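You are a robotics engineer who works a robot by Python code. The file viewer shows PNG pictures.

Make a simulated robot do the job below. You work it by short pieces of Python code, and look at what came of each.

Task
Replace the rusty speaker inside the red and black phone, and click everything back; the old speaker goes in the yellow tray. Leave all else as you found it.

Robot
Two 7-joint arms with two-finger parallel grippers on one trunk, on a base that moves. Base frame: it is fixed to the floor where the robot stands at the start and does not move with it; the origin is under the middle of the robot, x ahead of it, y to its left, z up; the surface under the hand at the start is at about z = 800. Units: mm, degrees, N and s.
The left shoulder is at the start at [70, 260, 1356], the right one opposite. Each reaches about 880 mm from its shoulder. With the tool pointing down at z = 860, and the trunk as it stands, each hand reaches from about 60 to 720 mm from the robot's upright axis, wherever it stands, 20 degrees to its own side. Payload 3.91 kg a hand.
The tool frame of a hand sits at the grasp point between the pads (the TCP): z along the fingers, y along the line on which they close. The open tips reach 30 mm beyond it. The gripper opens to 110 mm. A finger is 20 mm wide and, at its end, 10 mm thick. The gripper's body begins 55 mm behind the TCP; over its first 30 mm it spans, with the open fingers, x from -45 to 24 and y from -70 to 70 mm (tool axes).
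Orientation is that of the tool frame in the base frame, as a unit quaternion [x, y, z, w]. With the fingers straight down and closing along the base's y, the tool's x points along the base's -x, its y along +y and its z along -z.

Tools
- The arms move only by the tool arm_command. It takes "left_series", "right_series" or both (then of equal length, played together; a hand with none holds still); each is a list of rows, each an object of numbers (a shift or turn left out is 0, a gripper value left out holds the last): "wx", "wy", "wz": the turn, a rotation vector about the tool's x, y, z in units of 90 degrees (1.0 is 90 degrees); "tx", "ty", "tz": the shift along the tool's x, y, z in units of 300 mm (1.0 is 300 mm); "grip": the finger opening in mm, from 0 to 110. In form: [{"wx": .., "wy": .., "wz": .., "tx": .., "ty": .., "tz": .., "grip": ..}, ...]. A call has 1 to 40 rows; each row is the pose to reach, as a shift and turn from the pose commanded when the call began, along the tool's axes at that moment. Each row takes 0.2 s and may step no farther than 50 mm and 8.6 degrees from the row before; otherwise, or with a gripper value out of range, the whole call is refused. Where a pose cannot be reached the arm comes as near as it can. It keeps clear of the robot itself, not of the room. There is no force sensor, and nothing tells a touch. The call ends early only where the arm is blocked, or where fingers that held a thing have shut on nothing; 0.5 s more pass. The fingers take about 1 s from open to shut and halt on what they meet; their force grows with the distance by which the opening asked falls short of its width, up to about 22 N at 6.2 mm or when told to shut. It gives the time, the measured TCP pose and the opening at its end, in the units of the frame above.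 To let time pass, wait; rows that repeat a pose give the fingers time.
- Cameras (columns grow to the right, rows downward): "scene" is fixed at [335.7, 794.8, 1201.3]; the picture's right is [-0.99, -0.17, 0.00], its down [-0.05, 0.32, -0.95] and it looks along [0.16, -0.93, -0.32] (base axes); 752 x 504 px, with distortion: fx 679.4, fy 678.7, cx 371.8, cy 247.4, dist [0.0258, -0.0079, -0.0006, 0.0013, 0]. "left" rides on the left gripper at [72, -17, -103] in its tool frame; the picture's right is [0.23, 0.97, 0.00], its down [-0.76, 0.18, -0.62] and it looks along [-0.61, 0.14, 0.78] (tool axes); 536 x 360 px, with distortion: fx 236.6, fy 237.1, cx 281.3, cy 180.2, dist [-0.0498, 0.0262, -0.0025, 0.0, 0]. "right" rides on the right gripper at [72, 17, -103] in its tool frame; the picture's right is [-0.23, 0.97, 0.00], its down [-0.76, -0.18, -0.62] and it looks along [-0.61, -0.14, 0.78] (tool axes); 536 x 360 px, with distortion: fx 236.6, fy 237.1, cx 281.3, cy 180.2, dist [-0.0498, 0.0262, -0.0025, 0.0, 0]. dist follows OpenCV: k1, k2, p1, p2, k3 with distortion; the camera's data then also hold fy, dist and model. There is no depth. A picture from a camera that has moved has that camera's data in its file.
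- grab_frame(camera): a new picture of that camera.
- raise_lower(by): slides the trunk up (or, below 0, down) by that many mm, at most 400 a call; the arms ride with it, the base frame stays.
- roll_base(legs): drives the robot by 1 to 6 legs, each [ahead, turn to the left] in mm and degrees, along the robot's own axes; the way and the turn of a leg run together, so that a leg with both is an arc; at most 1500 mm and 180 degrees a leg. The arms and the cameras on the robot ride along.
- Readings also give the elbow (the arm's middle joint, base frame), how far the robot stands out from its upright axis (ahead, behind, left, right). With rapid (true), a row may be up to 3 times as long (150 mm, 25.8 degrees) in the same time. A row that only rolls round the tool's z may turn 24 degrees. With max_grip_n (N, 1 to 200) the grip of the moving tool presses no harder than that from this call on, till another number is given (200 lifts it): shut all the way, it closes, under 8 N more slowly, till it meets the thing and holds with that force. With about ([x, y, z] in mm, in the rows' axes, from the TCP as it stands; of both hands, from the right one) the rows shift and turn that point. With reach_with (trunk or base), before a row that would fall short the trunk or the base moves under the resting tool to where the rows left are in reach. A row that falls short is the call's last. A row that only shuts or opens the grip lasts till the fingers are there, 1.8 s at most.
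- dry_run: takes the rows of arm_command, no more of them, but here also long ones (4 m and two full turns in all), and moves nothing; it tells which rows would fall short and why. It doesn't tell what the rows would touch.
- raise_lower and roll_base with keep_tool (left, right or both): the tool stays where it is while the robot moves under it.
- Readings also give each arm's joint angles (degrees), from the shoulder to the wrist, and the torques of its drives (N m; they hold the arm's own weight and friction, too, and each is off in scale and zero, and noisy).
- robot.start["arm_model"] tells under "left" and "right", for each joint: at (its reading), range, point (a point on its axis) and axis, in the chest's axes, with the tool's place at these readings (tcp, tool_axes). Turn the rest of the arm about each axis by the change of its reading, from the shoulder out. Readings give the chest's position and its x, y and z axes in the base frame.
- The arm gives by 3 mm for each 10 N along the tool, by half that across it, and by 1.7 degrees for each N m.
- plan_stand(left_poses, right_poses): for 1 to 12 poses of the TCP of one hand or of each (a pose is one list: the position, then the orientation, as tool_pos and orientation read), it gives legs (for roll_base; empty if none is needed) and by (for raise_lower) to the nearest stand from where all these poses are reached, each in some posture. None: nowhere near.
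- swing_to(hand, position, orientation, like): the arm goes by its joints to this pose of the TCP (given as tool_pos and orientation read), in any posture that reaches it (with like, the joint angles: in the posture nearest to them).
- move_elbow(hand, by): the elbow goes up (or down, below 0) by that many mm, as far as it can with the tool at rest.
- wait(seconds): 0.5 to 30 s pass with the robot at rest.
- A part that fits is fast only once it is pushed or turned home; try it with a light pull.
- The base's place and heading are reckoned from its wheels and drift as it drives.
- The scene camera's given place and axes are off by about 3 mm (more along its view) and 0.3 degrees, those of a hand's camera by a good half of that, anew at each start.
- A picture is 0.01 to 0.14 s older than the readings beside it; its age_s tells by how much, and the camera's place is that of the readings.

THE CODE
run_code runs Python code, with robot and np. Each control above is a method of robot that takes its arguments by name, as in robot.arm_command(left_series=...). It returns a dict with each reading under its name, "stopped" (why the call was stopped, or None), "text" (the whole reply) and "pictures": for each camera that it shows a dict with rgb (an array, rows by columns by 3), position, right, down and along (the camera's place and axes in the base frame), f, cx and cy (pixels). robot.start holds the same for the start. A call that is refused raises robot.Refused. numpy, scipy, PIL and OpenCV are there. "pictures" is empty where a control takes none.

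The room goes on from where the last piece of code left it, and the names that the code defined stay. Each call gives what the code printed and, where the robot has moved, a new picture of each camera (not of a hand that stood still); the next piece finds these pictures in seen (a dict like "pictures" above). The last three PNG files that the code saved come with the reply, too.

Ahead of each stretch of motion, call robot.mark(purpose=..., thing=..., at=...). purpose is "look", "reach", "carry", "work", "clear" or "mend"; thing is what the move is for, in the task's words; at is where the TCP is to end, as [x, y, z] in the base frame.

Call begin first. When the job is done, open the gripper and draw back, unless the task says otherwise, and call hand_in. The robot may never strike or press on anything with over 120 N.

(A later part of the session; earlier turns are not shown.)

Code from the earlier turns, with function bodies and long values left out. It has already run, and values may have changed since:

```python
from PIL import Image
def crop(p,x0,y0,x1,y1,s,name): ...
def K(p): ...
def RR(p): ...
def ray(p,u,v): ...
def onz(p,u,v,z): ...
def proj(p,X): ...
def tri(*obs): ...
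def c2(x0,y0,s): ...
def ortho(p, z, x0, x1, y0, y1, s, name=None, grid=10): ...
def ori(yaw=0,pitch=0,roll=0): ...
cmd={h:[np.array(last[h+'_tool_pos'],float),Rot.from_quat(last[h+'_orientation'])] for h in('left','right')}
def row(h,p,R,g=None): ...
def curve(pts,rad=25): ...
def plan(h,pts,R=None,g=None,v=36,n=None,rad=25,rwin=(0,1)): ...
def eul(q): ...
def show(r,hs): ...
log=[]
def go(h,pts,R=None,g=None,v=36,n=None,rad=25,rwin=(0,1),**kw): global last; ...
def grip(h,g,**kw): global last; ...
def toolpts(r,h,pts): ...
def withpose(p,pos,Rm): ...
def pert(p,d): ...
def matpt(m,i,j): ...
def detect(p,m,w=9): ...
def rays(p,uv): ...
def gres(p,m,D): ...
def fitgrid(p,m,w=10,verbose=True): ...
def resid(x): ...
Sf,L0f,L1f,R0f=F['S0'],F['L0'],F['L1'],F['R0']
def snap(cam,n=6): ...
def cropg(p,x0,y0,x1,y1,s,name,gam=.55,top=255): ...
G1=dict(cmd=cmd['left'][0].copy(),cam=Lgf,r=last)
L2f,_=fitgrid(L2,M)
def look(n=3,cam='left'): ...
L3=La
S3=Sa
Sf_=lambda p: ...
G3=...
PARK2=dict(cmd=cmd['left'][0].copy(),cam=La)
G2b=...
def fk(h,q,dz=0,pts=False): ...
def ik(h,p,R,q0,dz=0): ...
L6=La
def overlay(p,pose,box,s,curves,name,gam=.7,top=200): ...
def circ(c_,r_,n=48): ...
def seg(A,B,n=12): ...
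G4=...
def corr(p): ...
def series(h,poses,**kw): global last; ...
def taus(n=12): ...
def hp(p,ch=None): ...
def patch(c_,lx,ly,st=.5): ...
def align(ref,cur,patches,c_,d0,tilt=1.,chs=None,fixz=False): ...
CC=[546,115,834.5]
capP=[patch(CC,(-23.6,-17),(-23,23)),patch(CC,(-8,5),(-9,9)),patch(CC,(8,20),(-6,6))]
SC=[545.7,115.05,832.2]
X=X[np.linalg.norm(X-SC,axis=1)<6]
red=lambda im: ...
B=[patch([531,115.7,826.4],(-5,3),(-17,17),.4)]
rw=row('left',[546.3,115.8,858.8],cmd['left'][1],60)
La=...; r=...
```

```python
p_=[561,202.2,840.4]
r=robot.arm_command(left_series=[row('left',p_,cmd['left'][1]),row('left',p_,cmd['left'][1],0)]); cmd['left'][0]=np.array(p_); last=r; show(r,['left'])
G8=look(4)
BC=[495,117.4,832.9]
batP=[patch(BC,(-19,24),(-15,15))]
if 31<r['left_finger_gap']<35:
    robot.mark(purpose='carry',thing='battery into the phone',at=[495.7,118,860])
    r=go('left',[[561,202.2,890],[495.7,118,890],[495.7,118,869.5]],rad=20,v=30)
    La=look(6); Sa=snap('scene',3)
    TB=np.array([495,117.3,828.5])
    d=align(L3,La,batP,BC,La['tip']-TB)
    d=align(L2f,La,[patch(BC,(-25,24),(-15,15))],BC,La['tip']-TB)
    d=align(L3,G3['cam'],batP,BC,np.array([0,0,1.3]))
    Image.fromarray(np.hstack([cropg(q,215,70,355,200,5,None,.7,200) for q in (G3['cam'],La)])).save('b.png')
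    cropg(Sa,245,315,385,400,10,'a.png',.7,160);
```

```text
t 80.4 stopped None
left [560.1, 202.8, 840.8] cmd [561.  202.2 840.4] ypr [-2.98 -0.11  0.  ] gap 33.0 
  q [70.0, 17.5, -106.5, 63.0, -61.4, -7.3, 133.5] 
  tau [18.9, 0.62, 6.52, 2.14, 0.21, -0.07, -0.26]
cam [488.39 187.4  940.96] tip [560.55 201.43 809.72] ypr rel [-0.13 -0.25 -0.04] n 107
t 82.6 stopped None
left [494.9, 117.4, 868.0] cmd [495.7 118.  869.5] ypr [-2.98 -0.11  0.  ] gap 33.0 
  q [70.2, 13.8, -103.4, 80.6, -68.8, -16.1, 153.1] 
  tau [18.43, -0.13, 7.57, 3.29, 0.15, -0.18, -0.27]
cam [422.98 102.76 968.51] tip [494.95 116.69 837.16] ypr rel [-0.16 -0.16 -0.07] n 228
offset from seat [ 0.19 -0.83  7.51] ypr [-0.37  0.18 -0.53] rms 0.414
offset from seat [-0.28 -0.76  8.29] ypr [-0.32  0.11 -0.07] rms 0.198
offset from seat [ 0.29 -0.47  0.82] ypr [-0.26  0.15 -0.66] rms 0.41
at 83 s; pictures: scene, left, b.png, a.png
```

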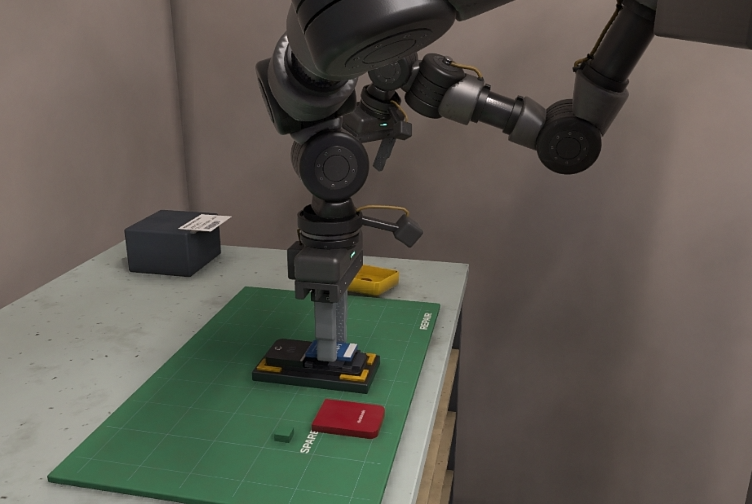

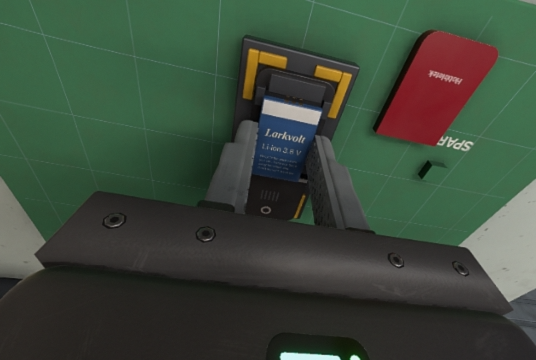

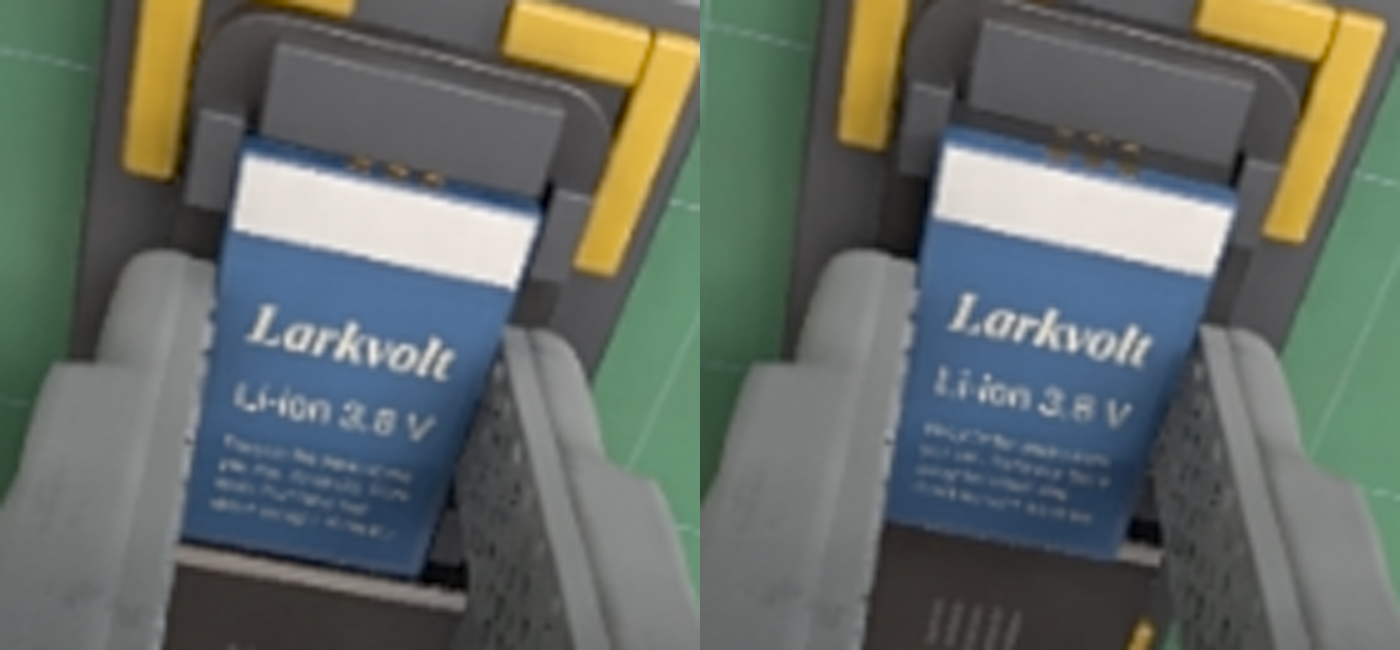

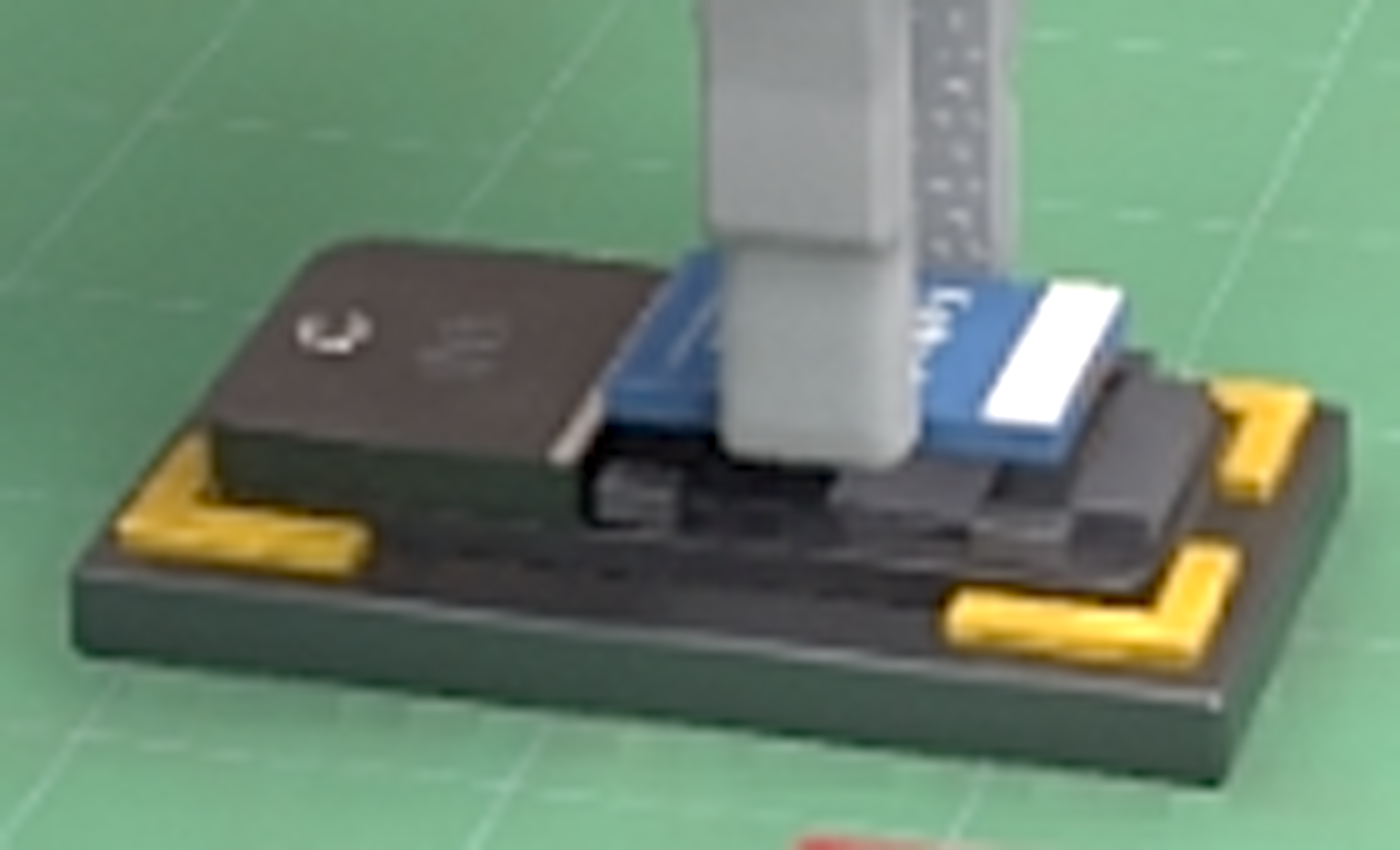

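```python
batA=[patch(BC,(-12,24),(-15,15))]; batB=[patch(BC,(-25,24),(-15,15))]
TB=np.array([495,117.5,829.1])
def bal(q,d0=None):
    d0=q['tip']-TB if d0 is None else d0
    return (align(L3,q,batA,BC,d0)+align(L2f,q,batB,BC,d0))/2
bal(La)
R=ori(-2.72)
r=go('left',[[495.7,118.6,867.5],[495.7,118.6,863.2]],R,n=5,rad=1,rwin=(0,.4))
La=look(4); d=bal(La)
if d[2]<3.1:
    robot.mark(purpose='work',thing='battery',at=[495.7,118.5,855.6])
    r=go('left',[495.7,118.5,855.6],n=5)
    La=look(4); d=bal(La)
Sa=snap('scene',3)
cropg(Sa,245,315,385,400,10,'a.png',.7,160);
```

```text
offset from seat [ 0.06 -0.84  7.75] ypr [-0.4   0.22 -0.85] rms 0.646
offset from seat [-0.28 -0.76  8.3 ] ypr [-0.32  0.12 -0.07] rms 0.198
t 83.6 stopped None
left [494.9, 118.7, 862.4] cmd [495.7 118.6 863.2] ypr [-2.98 -0.23  0.12] gap 33.0 
  q [69.8, 13.9, -103.6, 80.0, -68.3, -16.3, 152.4] 
  tau [16.98, -0.79, 7.01, 2.88, 0.36, -0.16, -0.32]
cam [422.98 104.57 963.92] tip [495.09 118.8  832.67] ypr rel [-0.1  -0.22  0.03] n 217
offset from seat [0.21 1.26 3.25] ypr [-0.4   0.14 -0.8 ] rms 0.632
offset from seat [-0.17  1.33  3.86] ypr [-0.3   0.09 -0.07] rms 0.191
at 84 s; pictures: scene, left, a.png
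```

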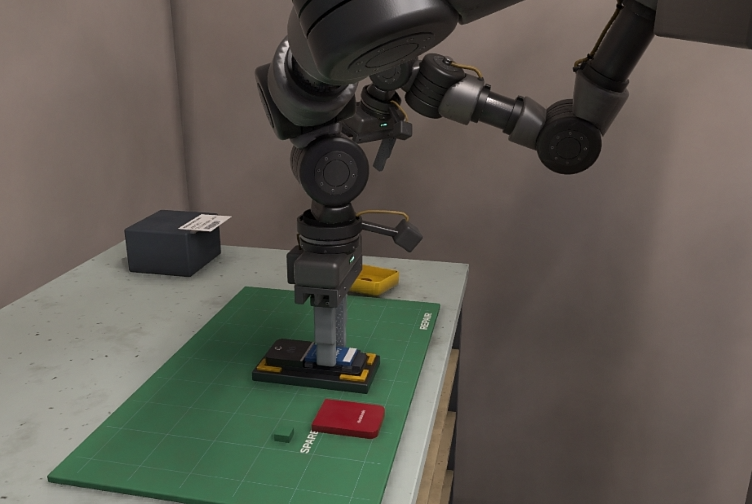

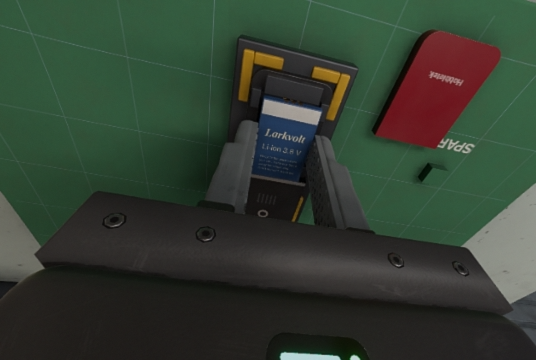

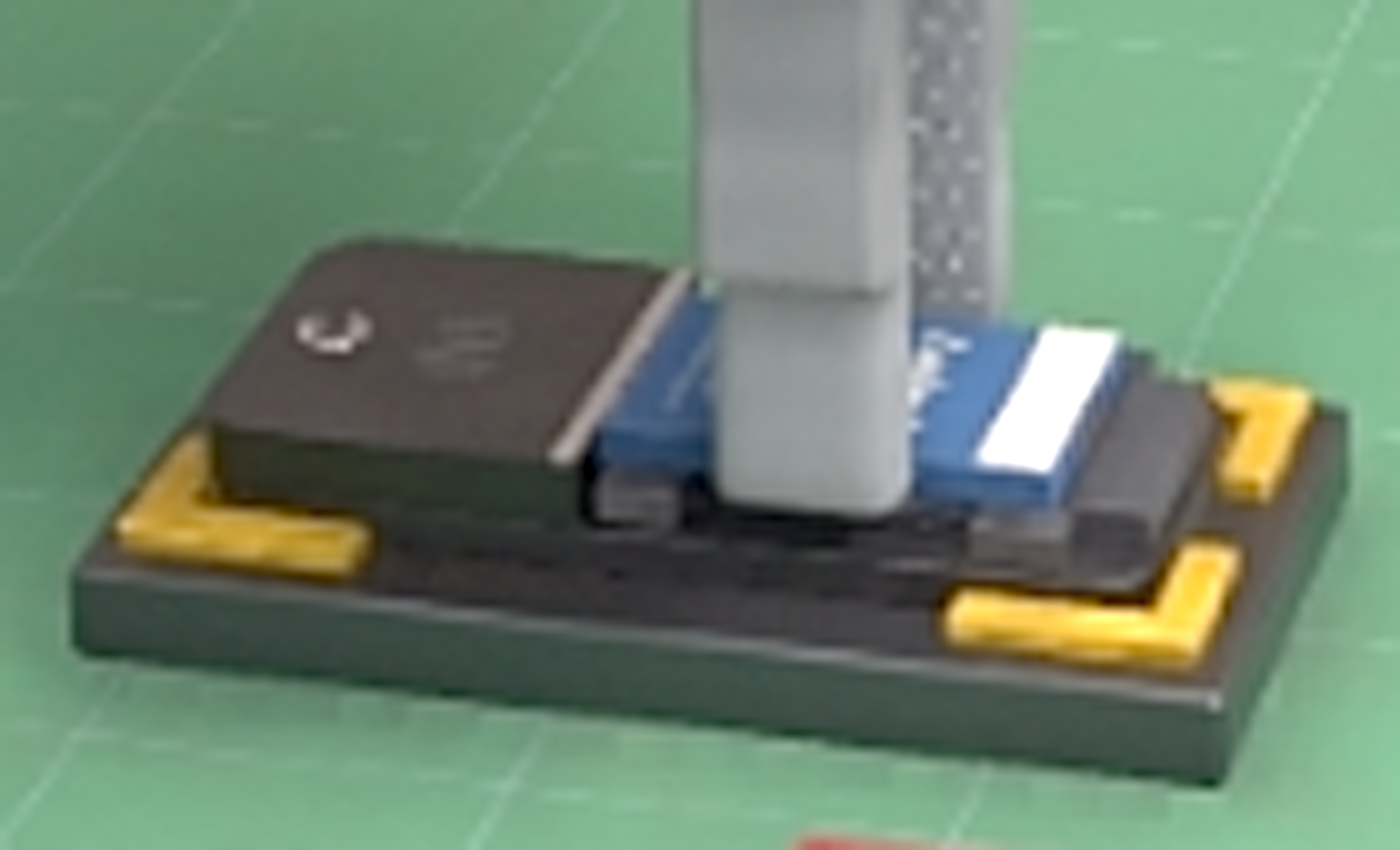

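```python
r=series('left',[[495.7,117.7,864.1]])
La=look(4); d=bal(La)
if abs(d[1])<.45 and abs(d[0])<.45:
    r=series('left',[[495.7,117.7,863],[495.7,117.7,862]])
    La=look(4); d=bal(La)
    if d[2]<2.6:
        robot.mark(purpose='work',thing='battery',at=[495.7,117.8,855.6])
        r=go('left',[495.7,117.8,855.6],n=4)
        La=look(4); d=bal(La)
Sa=snap('scene',3)
cropg(Sa,245,315,385,400,10,'a.png',.7,160);
```

```text
t 84.1 stopped None
left [494.9, 118.2, 862.4] cmd [495.7 117.7 864.1] ypr [-2.98 -0.11  0.  ] gap 33.0 
  q [69.7, 13.9, -103.6, 80.0, -68.2, -16.3, 152.4] 
  tau [18.4, -0.56, 7.55, 3.11, 0.02, 0.0, -0.23]
cam [422.98 104.15 963.83] tip [495.05 118.11 832.53] ypr rel [-0.14 -0.21 -0.07] n 217
offset from seat [0.19 0.58 3.08] ypr [-0.44  0.15 -0.85] rms 0.63
offset from seat [-0.2   0.65  3.71] ypr [-0.33  0.09 -0.08] rms 0.191
at 84 s; pictures: scene, a.png
```

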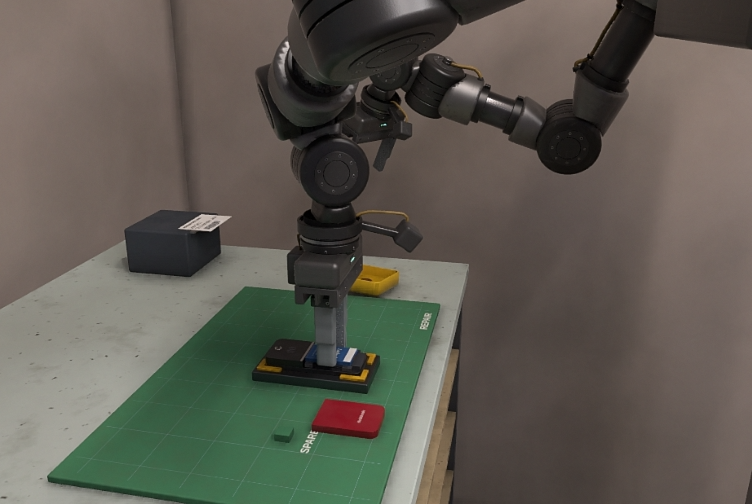

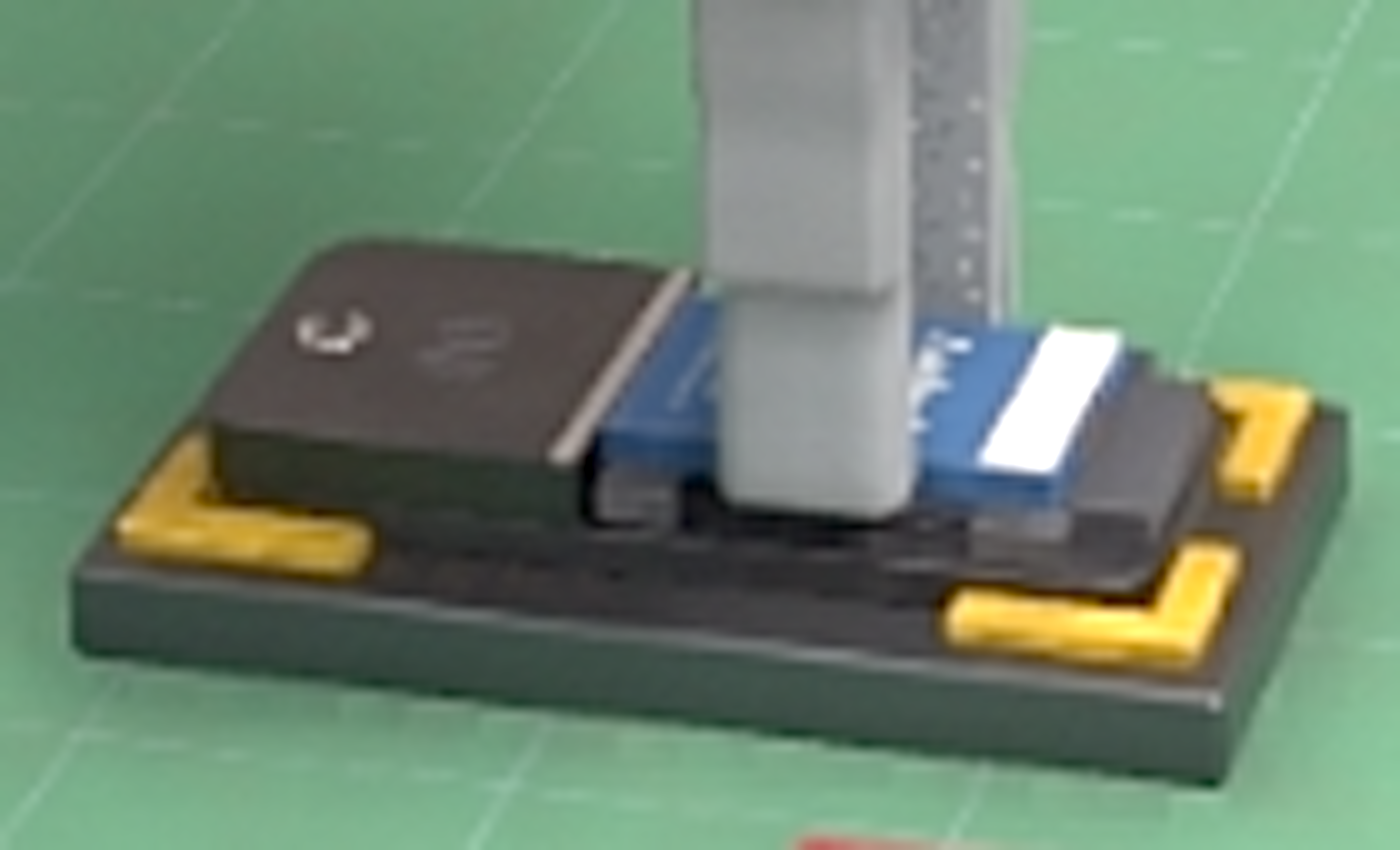

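```python
r=series('left',[[495.7,117.1,864.1],[495.7,117.0,863.2],[495.7,117.0,862]])
La=look(4); d=bal(La)
if d[2]<2.6:
    robot.mark(purpose='work',thing='battery',at=[495.7,117.4,855.6])
    r=go('left',[495.7,117.4,855.6],n=4)
    La=look(4); d=bal(La)
Sa=snap('scene',3)
cropg(Sa,245,315,385,400,10,'a.png',.7,160);
```

```text
t 85.2 stopped None
left [494.5, 116.3, 861.6] cmd [495.7 117.  862. ] ypr [-2.98 -0.11  0.12] gap 33.0 
  q [69.5, 13.5, -103.6, 79.5, -68.2, -16.4, 152.2] 
  tau [17.69, -2.07, 7.66, 3.28, 0.52, -0.02, -0.19]
cam [422.82 102.89 961.86] tip [494.78 117.03 830.52] ypr rel [-0.16 -0.15  0.02] n 212
offset from seat [-0.03 -0.5   0.99] ypr [-0.53  0.08 -0.85] rms 0.623
offset from seat [-0.42 -0.42  1.62] ypr [-0.38  0.06 -0.07] rms 0.186
t 86.2 stopped None
left [494.7, 118.5, 859.9] cmd [495.7 117.4 855.6] ypr [-2.98 -0.23  0.12] gap 33.0 
  q [69.3, 13.4, -103.6, 78.9, -68.0, -16.4, 151.8] 
  tau [13.79, -2.54, 5.85, 2.6, 1.42, -0.03, -0.26]
cam [422.83 103.15 960.28] tip [495.03 117.43 829.09] ypr rel [-0.12 -0.27  0.06] n 211
offset from seat [ 0.12 -0.08 -0.26] ypr [-0.49  0.17 -0.92] rms 0.631
offset from seat [-0.16  0.01  0.15] ypr [-0.33  0.11 -0.07] rms 0.191
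at 86 s; pictures: scene, left, a.png
```

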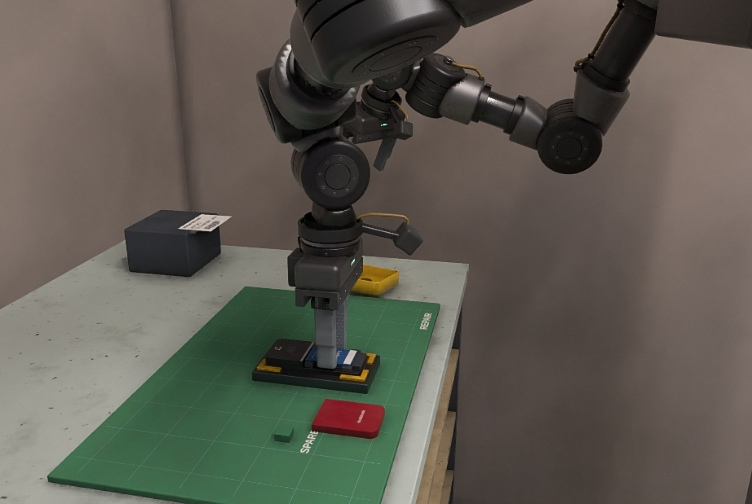

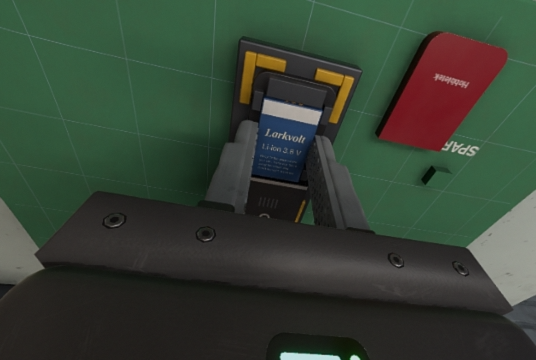

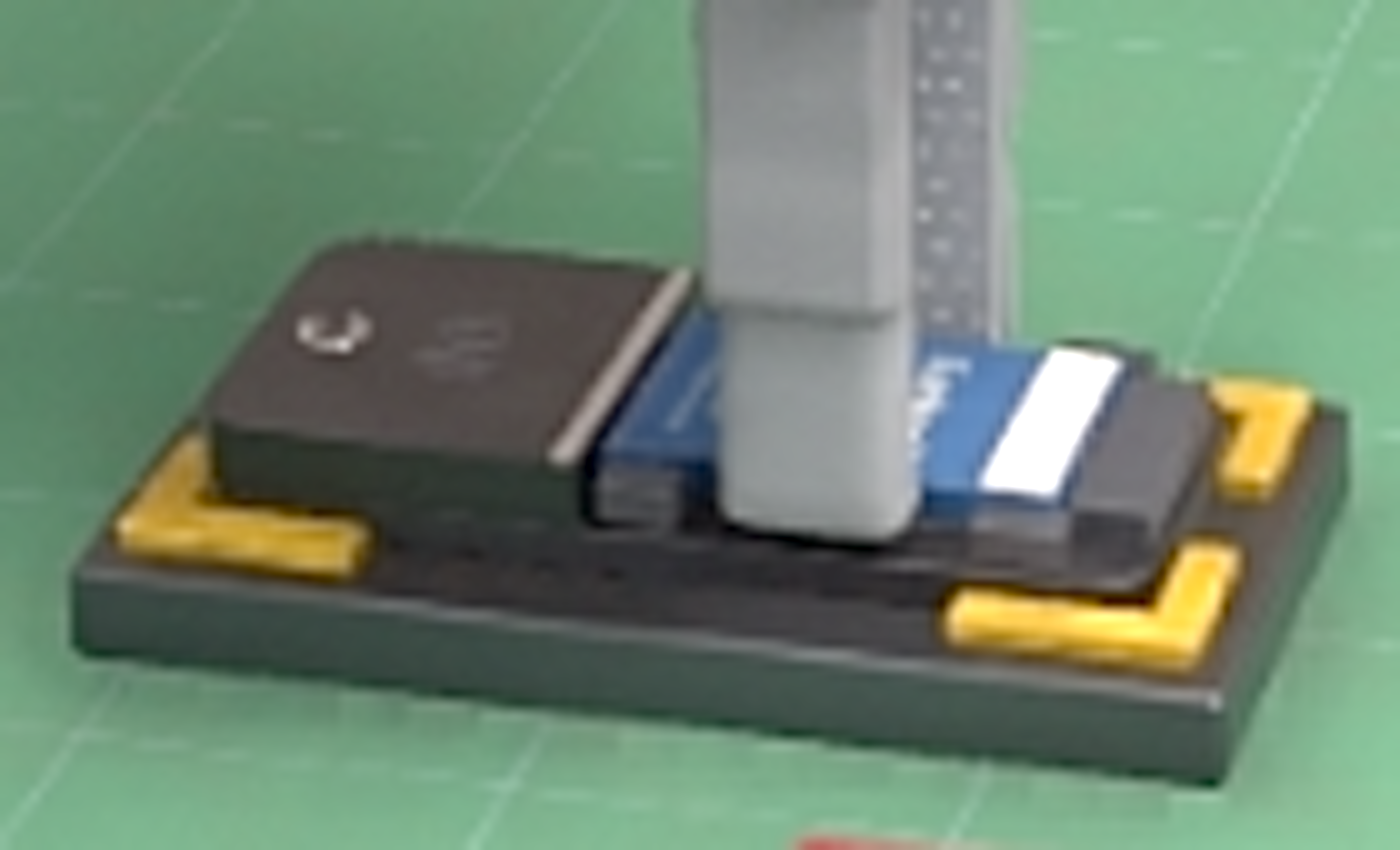

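```python
r=series('left',[[495.7,117.6,858],[495.7,117.7,860.3],[495.7,117.7,861.4]])
La=look(4); d=bal(La)
if La['tip'][2]<829.4:
    robot.mark(purpose='clear',thing='battery',at=[495.7,117.7,861.4])
    grip('left',44)
    La=look(4); d=bal(La,np.zeros(3))
Sa=snap('scene',3)
cropg(Sa,245,315,385,400,10,'a.png',.7,160);
```

```text
t 86.8 stopped None
left [494.7, 118.5, 859.9] cmd [495.7 117.7 861.4] ypr [-2.98 -0.11  0.  ] gap 33.0 
  q [69.3, 13.6, -103.5, 79.3, -68.1, -16.5, 152.0] 
  tau [17.77, -0.65, 8.14, 3.57, 0.37, -0.06, -0.23]
cam [422.93 103.34 960.39] tip [495.03 117.46 829.12] ypr rel [-0.15 -0.22  0.01] n 210
offset from seat [ 0.16 -0.07 -0.29] ypr [-0.52  0.17 -0.98] rms 0.628
offset from seat [-0.13  0.03  0.14] ypr [-0.37  0.1  -0.08] rms 0.189
t 87.6 stopped None
left [496.2, 117.6, 859.4] cmd [495.7 117.7 861.4] ypr [-2.98 -0.11  0.  ] gap 43.9 
  q [69.3, 13.5, -103.5, 79.1, -68.1, -16.5, 151.9] 
  tau [17.47, -0.04, 7.3, 3.24, 0.14, -0.09, -0.31]
cam [423.27 102.24 960.32] tip [495.36 116.35 829.06] ypr rel [-0.14 -0.22 -0.  ] n 201
offset from seat [-0.06 -0.06  0.07] ypr [-0.37  0.47 -0.64] rms 0.601
offset from seat [-0.19  0.08  0.19] ypr [-0.19  0.24  0.03] rms 0.194
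at 88 s; pictures: scene, left, a.png
```

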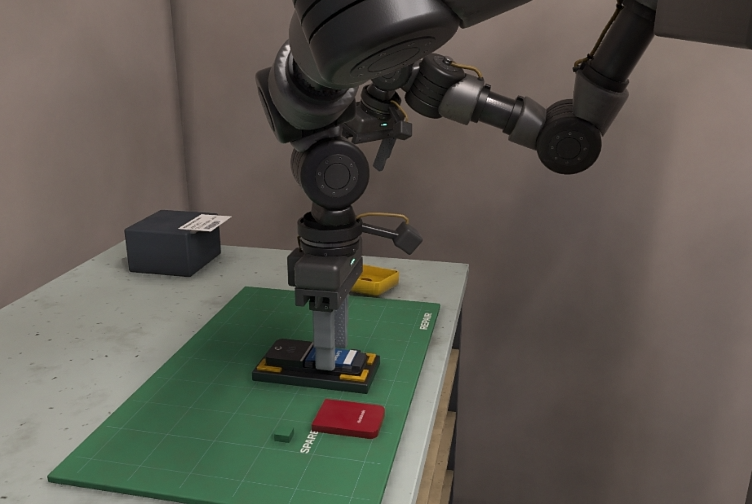

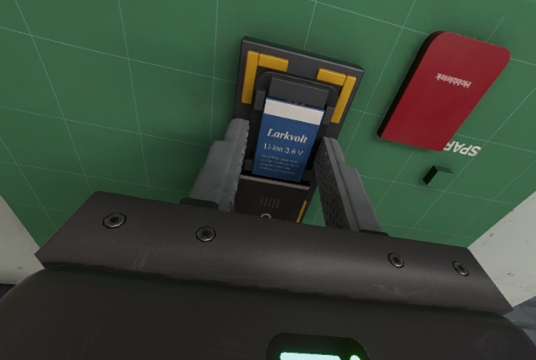

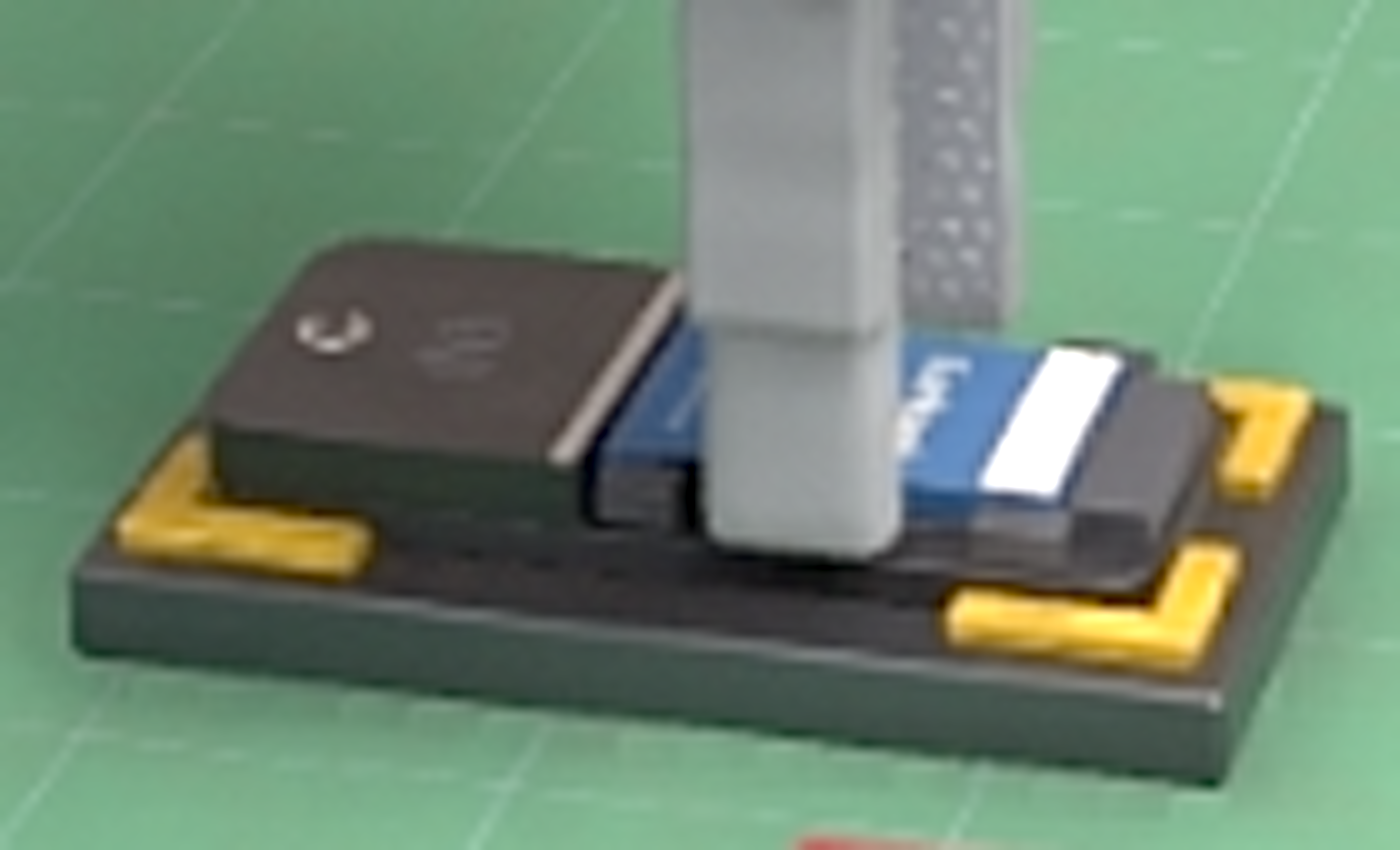

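```python
robot.mark(purpose='reach',thing='red cover',at=[458.5,209,841])
rl,el=plan('left',[[495.7,117.7,888],[458.5,209,886],[458.5,209,841]],n=9,rad=20)
for i in range(2,9): rl[i]['grip']=64.
r=robot.arm_command(left_series=rl); last=r; cmd['left']=el; show(r,['left'])
La=look(4); Sa=snap('scene',8); S10=Sa
align(L2f,La,batB,BC,np.zeros(3))
Image.fromarray(np.vstack([cropg(q,255,330,385,385,9,None,.7,160) for q in (S3,Sa)])).save('a.png')
cropg(La,200,40,380,220,5,'b.png',.7,200);
```

```text
t 89.8 stopped None
left [456.5, 209.7, 840.1] cmd [458.5 209.  841. ] ypr [-2.98 -0.11  0.  ] gap 64.3 
  q [66.3, 27.7, -104.6, 90.7, -64.1, -21.3, 147.8] 
  tau [16.12, 1.58, 7.17, 3.97, 0.21, -0.17, -0.27]
cam [385.02 195.39 940.64] tip [457.18 209.55 809.42] ypr rel [-0.14 -0.25  0.02] n 89
offset from seat [ 0.05 -0.19 -0.26] ypr [-0.1   0.28 -0.06] rms 0.242
at 90 s; pictures: scene, left, a.png, b.png
```

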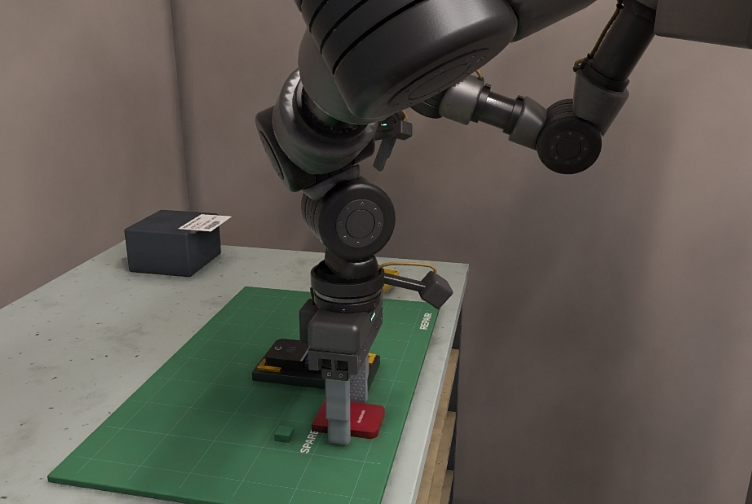

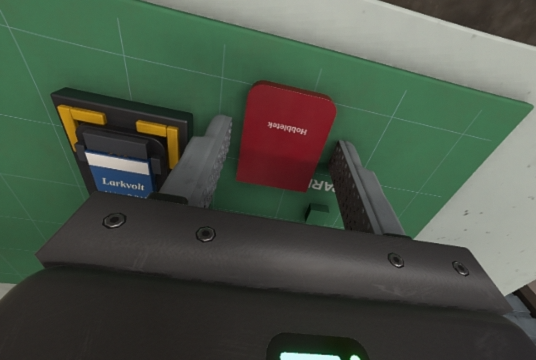

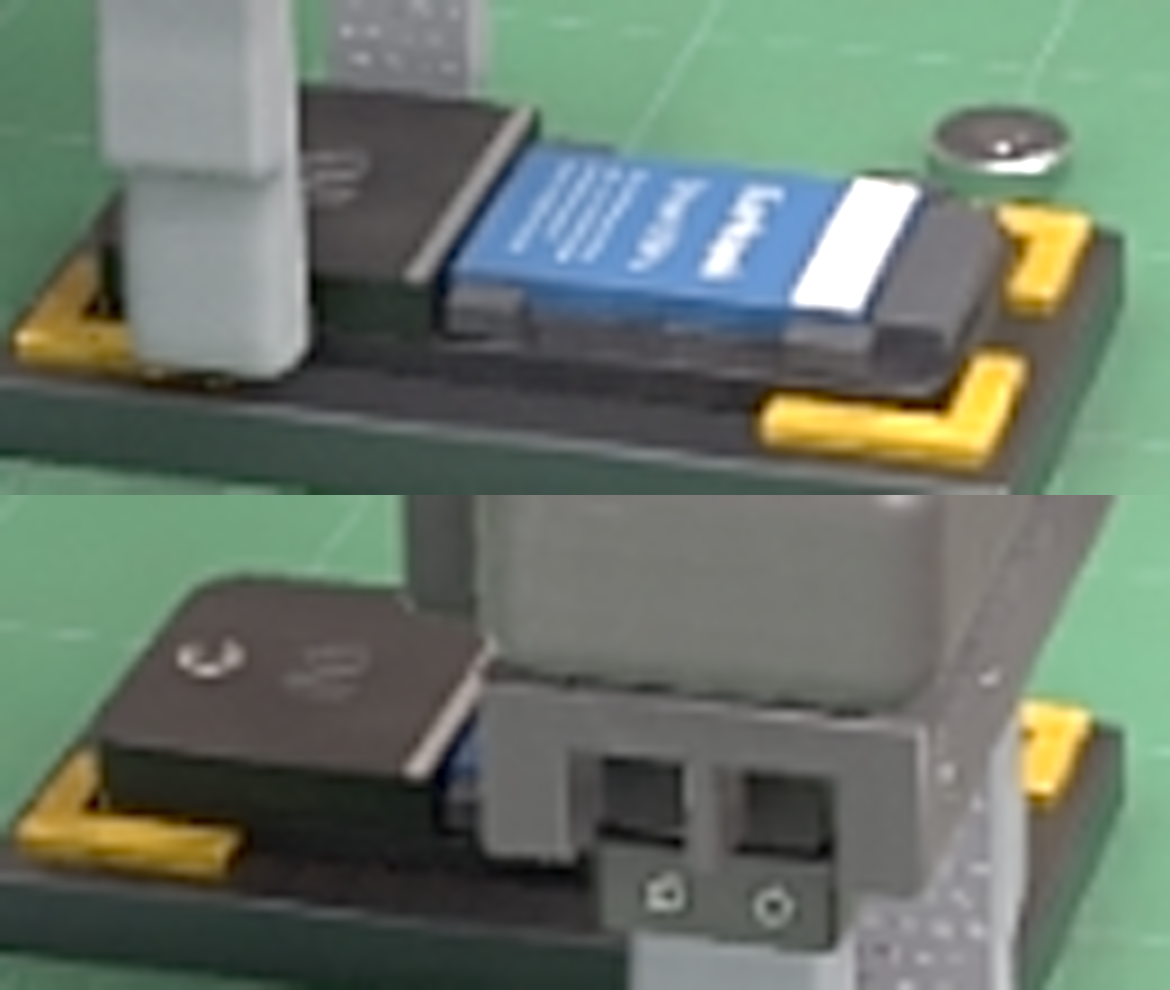

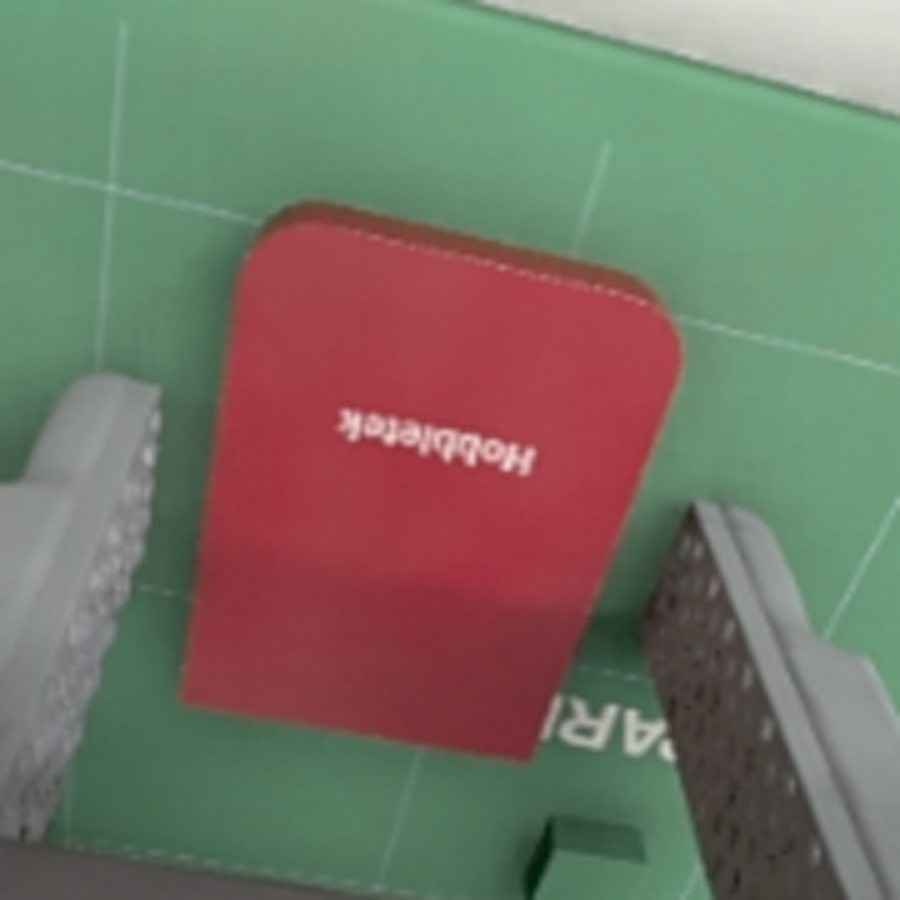

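```python
grip('left',0)
G9=look(6)
RC=[489.7,117.7,834.4]
grn=lambda im:im[...,1]
covP=[patch(RC,(-17,-7),(-16,16),.4)]
d9=align(L1f,G9,covP,RC,np.array([-33,91.5,-18.]),tilt=.01,chs=[grn],fixz=True)
d9b=align(G1['cam'],G9,covP,RC,np.array([-33,91.5,-18.]),tilt=.01,chs=[grn],fixz=True)
TC=G9['tip']-(d9[:3]+d9b[:3])/2; print('target tip',TC)
c_=TC+[.6,.1,31.8]
robot.mark(purpose='carry',thing='red cover onto the phone',at=[float(x) for x in c_])
rl,el=plan('left',[[458.5,209,890],[c_[0],c_[1],893],c_+[0,0,15]],n=9,rad=18)
rl=rl[:-1]+[row('left',c_+[0,0,z],el[1]) for z in (15,12,10.3)]
r=robot.arm_command(left_series=rl); last=r; cmd['left']=[c_+[0,0,10.3],el[1]]; show(r,['left'])
La=look(6); Sa=snap('scene',3)
def cal(q,d0=None):
    d0=q['tip']-TC if d0 is None else d0
    return (align(L1f,q,covP,RC,d0,tilt=.01,chs=[grn],fixz=True)+align(G1['cam'],q,covP,RC,d0,tilt=.01,chs=[grn],fixz=True))/2
d=cal(La)
Image.fromarray(np.hstack([ortho(G1['cam'],834.4,450,530,85,150,10,None,5),ortho(La,834.4+d[2],450,530,85,150,10,None,5)])).save('c.png')
cropg(Sa,245,315,385,400,10,'a.png',.7,160);
```

```text
t 90.9 stopped None
left [457.5, 209.2, 841.3] cmd [458.5 209.  841. ] ypr [-2.98 -0.11  0.  ] gap 48.3 
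  q [66.3, 27.7, -104.5, 90.7, -64.2, -21.2, 147.8] 
  tau [16.23, 1.33, 7.16, 3.3, 0.11, -0.09, -0.28]
cam [385.63 195.13 941.29] tip [457.7  209.24 810.01] ypr rel [-0.16 -0.21  0.01] n 99
offset from seat [-32.24  91.65 -18.  ] ypr [0.16 0.   0.  ] rms 0.11
offset from seat [-32.25  91.65 -18.  ] ypr [ 0.02 -0.    0.  ] rms 0.104
target tip [489.95 117.59 828.01]
t 93.6 stopped None
left [489.8, 118.0, 869.1] cmd [490.5 117.7 870.1] ypr [-2.98 -0.11  0.  ] gap 48.3 
  q [69.4, 14.3, -102.0, 81.7, -70.0, -17.4, 153.5] 
  tau [17.34, -0.97, 7.27, 3.01, 0.17, -0.01, -0.29]
cam [417.64 102.74 970.41] tip [489.75 116.82 839.15] ypr rel [-0.16 -0.22 -0.  ] n 246
offset from seat [-0.19 -0.78 11.14] ypr [0.15 0.   0.  ] rms 0.106
offset from seat [-0.21 -0.78 11.14] ypr [ 0.02 -0.    0.  ] rms 0.1
at 94 s; pictures: scene, left, c.png, a.png
```

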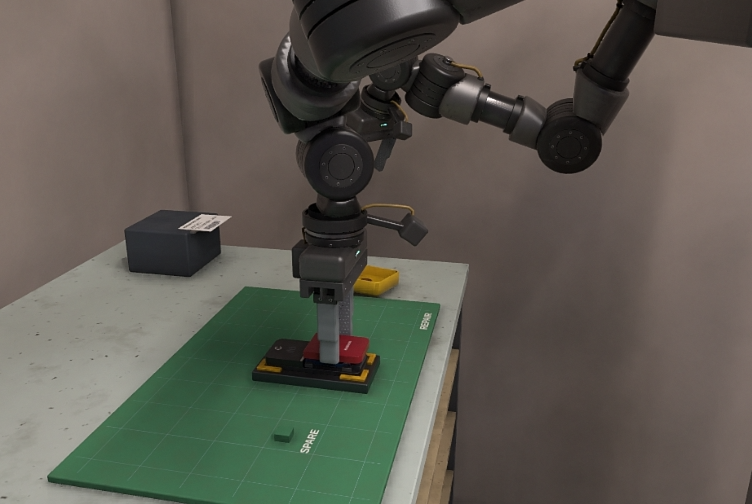

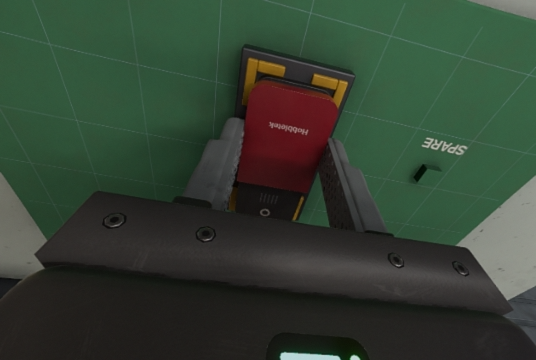

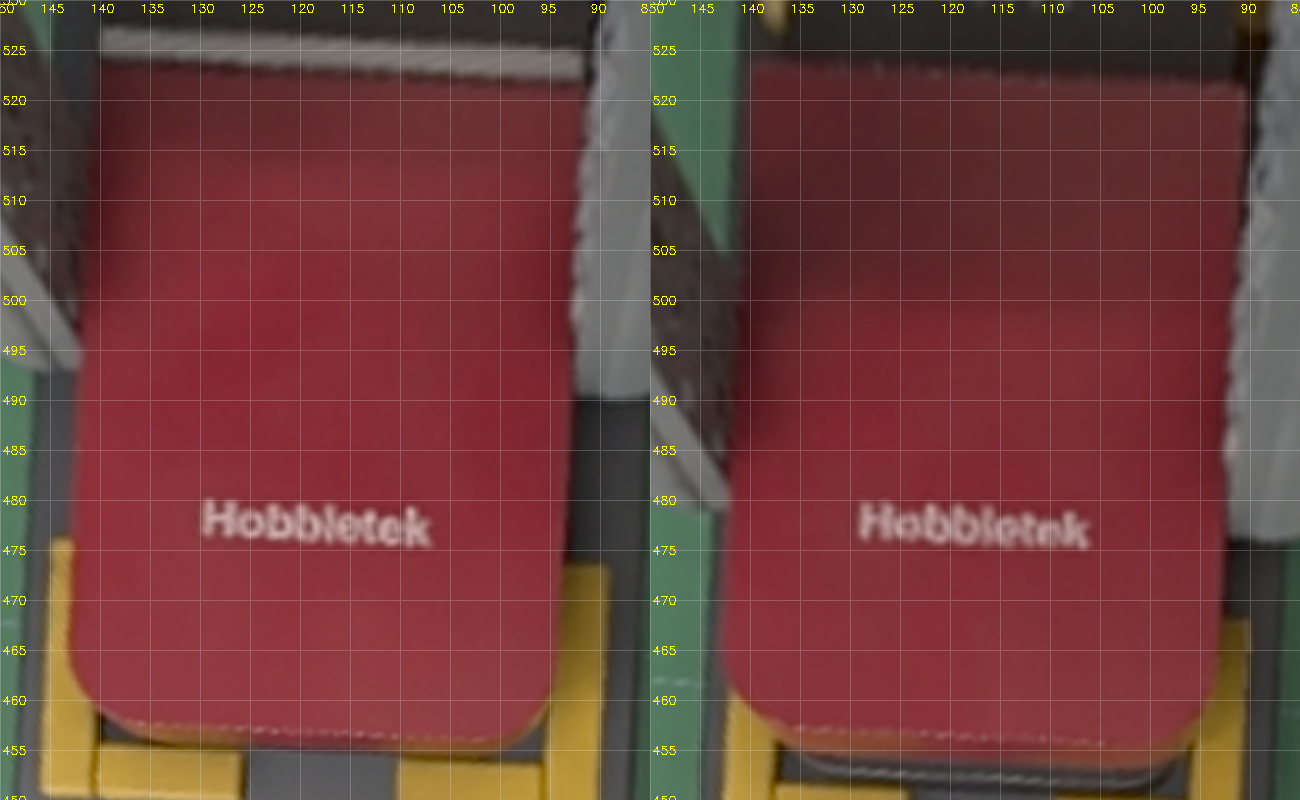

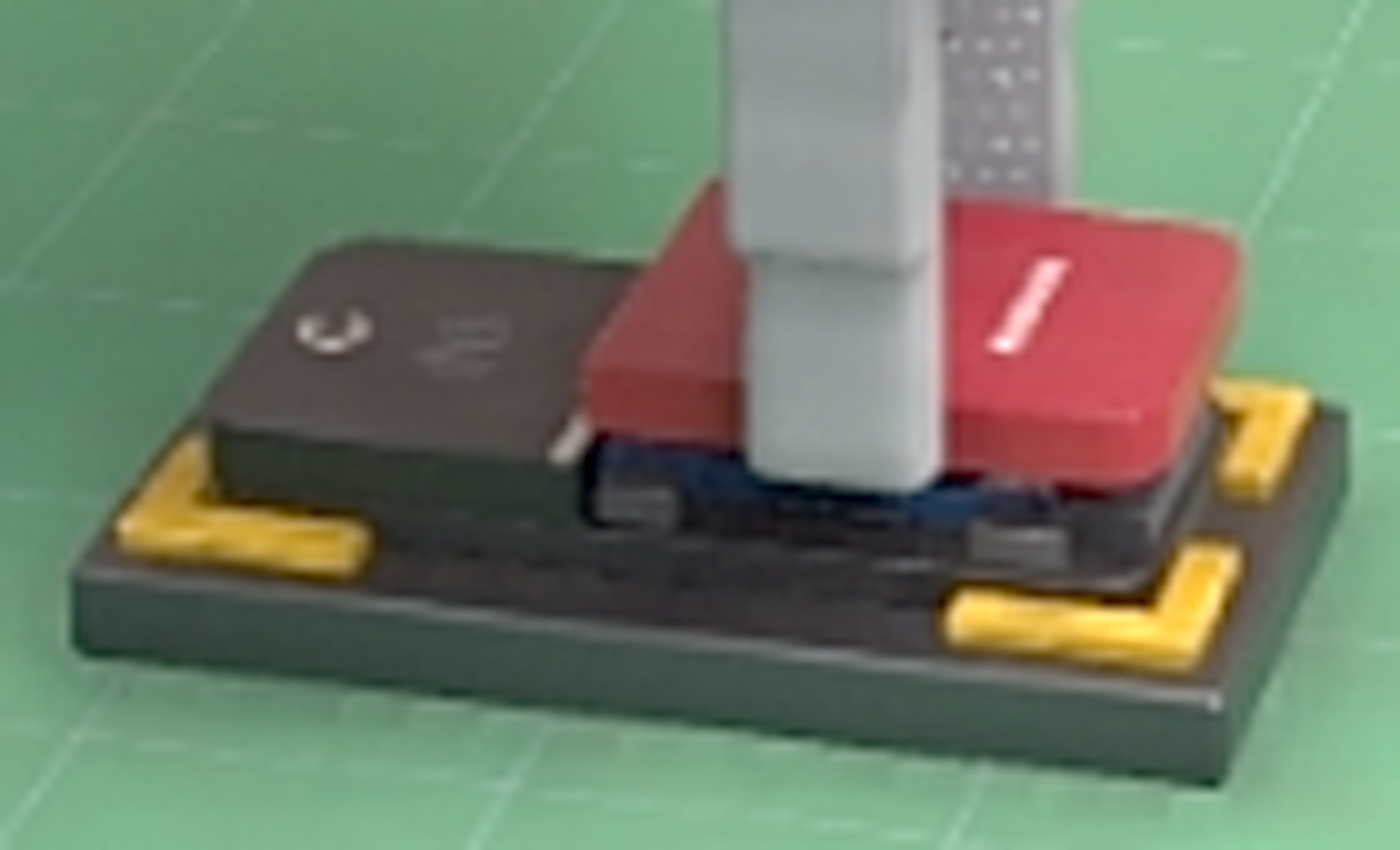

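```python
r=go('left',[490.5,118.0,865.2],n=3)
La=look(4); d=cal(La)
if d[2]<7 and abs(d[0])<.7 and abs(d[1])<.9:
    c_=cmd['left'][0]-np.r_[.7*(d[0]+.1),.7*d[1],0]
    r=series('left',[c_+[0,0,-.3],c_+[0,0,-1.4],c_+[0,0,-3]])
    La=look(4); d=cal(La)
    if d[2]<3.7:
        c_=cmd['left'][0].copy(); c_[2]=854.2
        robot.mark(purpose='work',thing='red cover',at=[float(x) for x in c_])
        r=go('left',c_,n=5)
        La=look(4); d=cal(La)
Sa=snap('scene',3)
cropg(Sa,245,315,385,400,10,'a.png',.7,160);
```

```text
t 94.6 stopped None
left [489.2, 118.3, 865.1] cmd [490.5 118.  865.2] ypr [-2.98 -0.11  0.  ] gap 48.3 
  q [68.9, 14.3, -102.2, 81.1, -69.4, -17.7, 152.8] 
  tau [17.34, -1.0, 7.37, 2.93, 0.23, 0.0, -0.3]
cam [417.33 103.6  965.12] tip [489.5  117.66 833.89] ypr rel [-0.17 -0.25 -0.01] n 234
offset from seat [-0.45  0.06  5.88] ypr [0.13 0.   0.  ] rms 0.108
offset from seat [-0.46  0.06  5.88] ypr [-0.01 -0.    0.  ] rms 0.102
t 95.5 stopped None
left [490.6, 118.2, 860.6] cmd [490.7 118.  862.2] ypr [-2.98 -0.11  0.  ] gap 48.3 
  q [68.6, 14.0, -102.3, 80.4, -69.0, -17.7, 152.3] 
  tau [17.29, -1.11, 7.32, 2.91, 0.19, -0.14, -0.29]
cam [417.93 103.07 962.04] tip [490.03 117.13 830.77] ypr rel [-0.16 -0.22 -0.01] n 226
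offset from seat [ 0.09 -0.47  2.76] ypr [0.15 0.   0.  ] rms 0.108
offset from seat [ 0.07 -0.47  2.76] ypr [ 0.01 -0.    0.  ] rms 0.103
t 96.7 stopped None
left [490.6, 118.5, 857.3] cmd [490.7 118.  854.2] ypr [-2.98 -0.23  0.12] gap 48.3 
  q [69.0, 13.6, -103.9, 79.6, -67.7, -16.9, 152.2] 
  tau [14.05, -2.17, 6.3, 2.8, 1.25, 0.05, -0.31]
cam [418.17 103.31 958.17] tip [490.42 117.64 827.01] ypr rel [-0.14 -0.29  0.09] n 215
offset from seat [ 0.47  0.05 -1.  ] ypr [0.14 0.   0.  ] rms 0.104
offset from seat [ 0.45  0.05 -1.  ] ypr [ 0.01 -0.    0.  ] rms 0.102
at 97 s; pictures: scene, left, a.png
```

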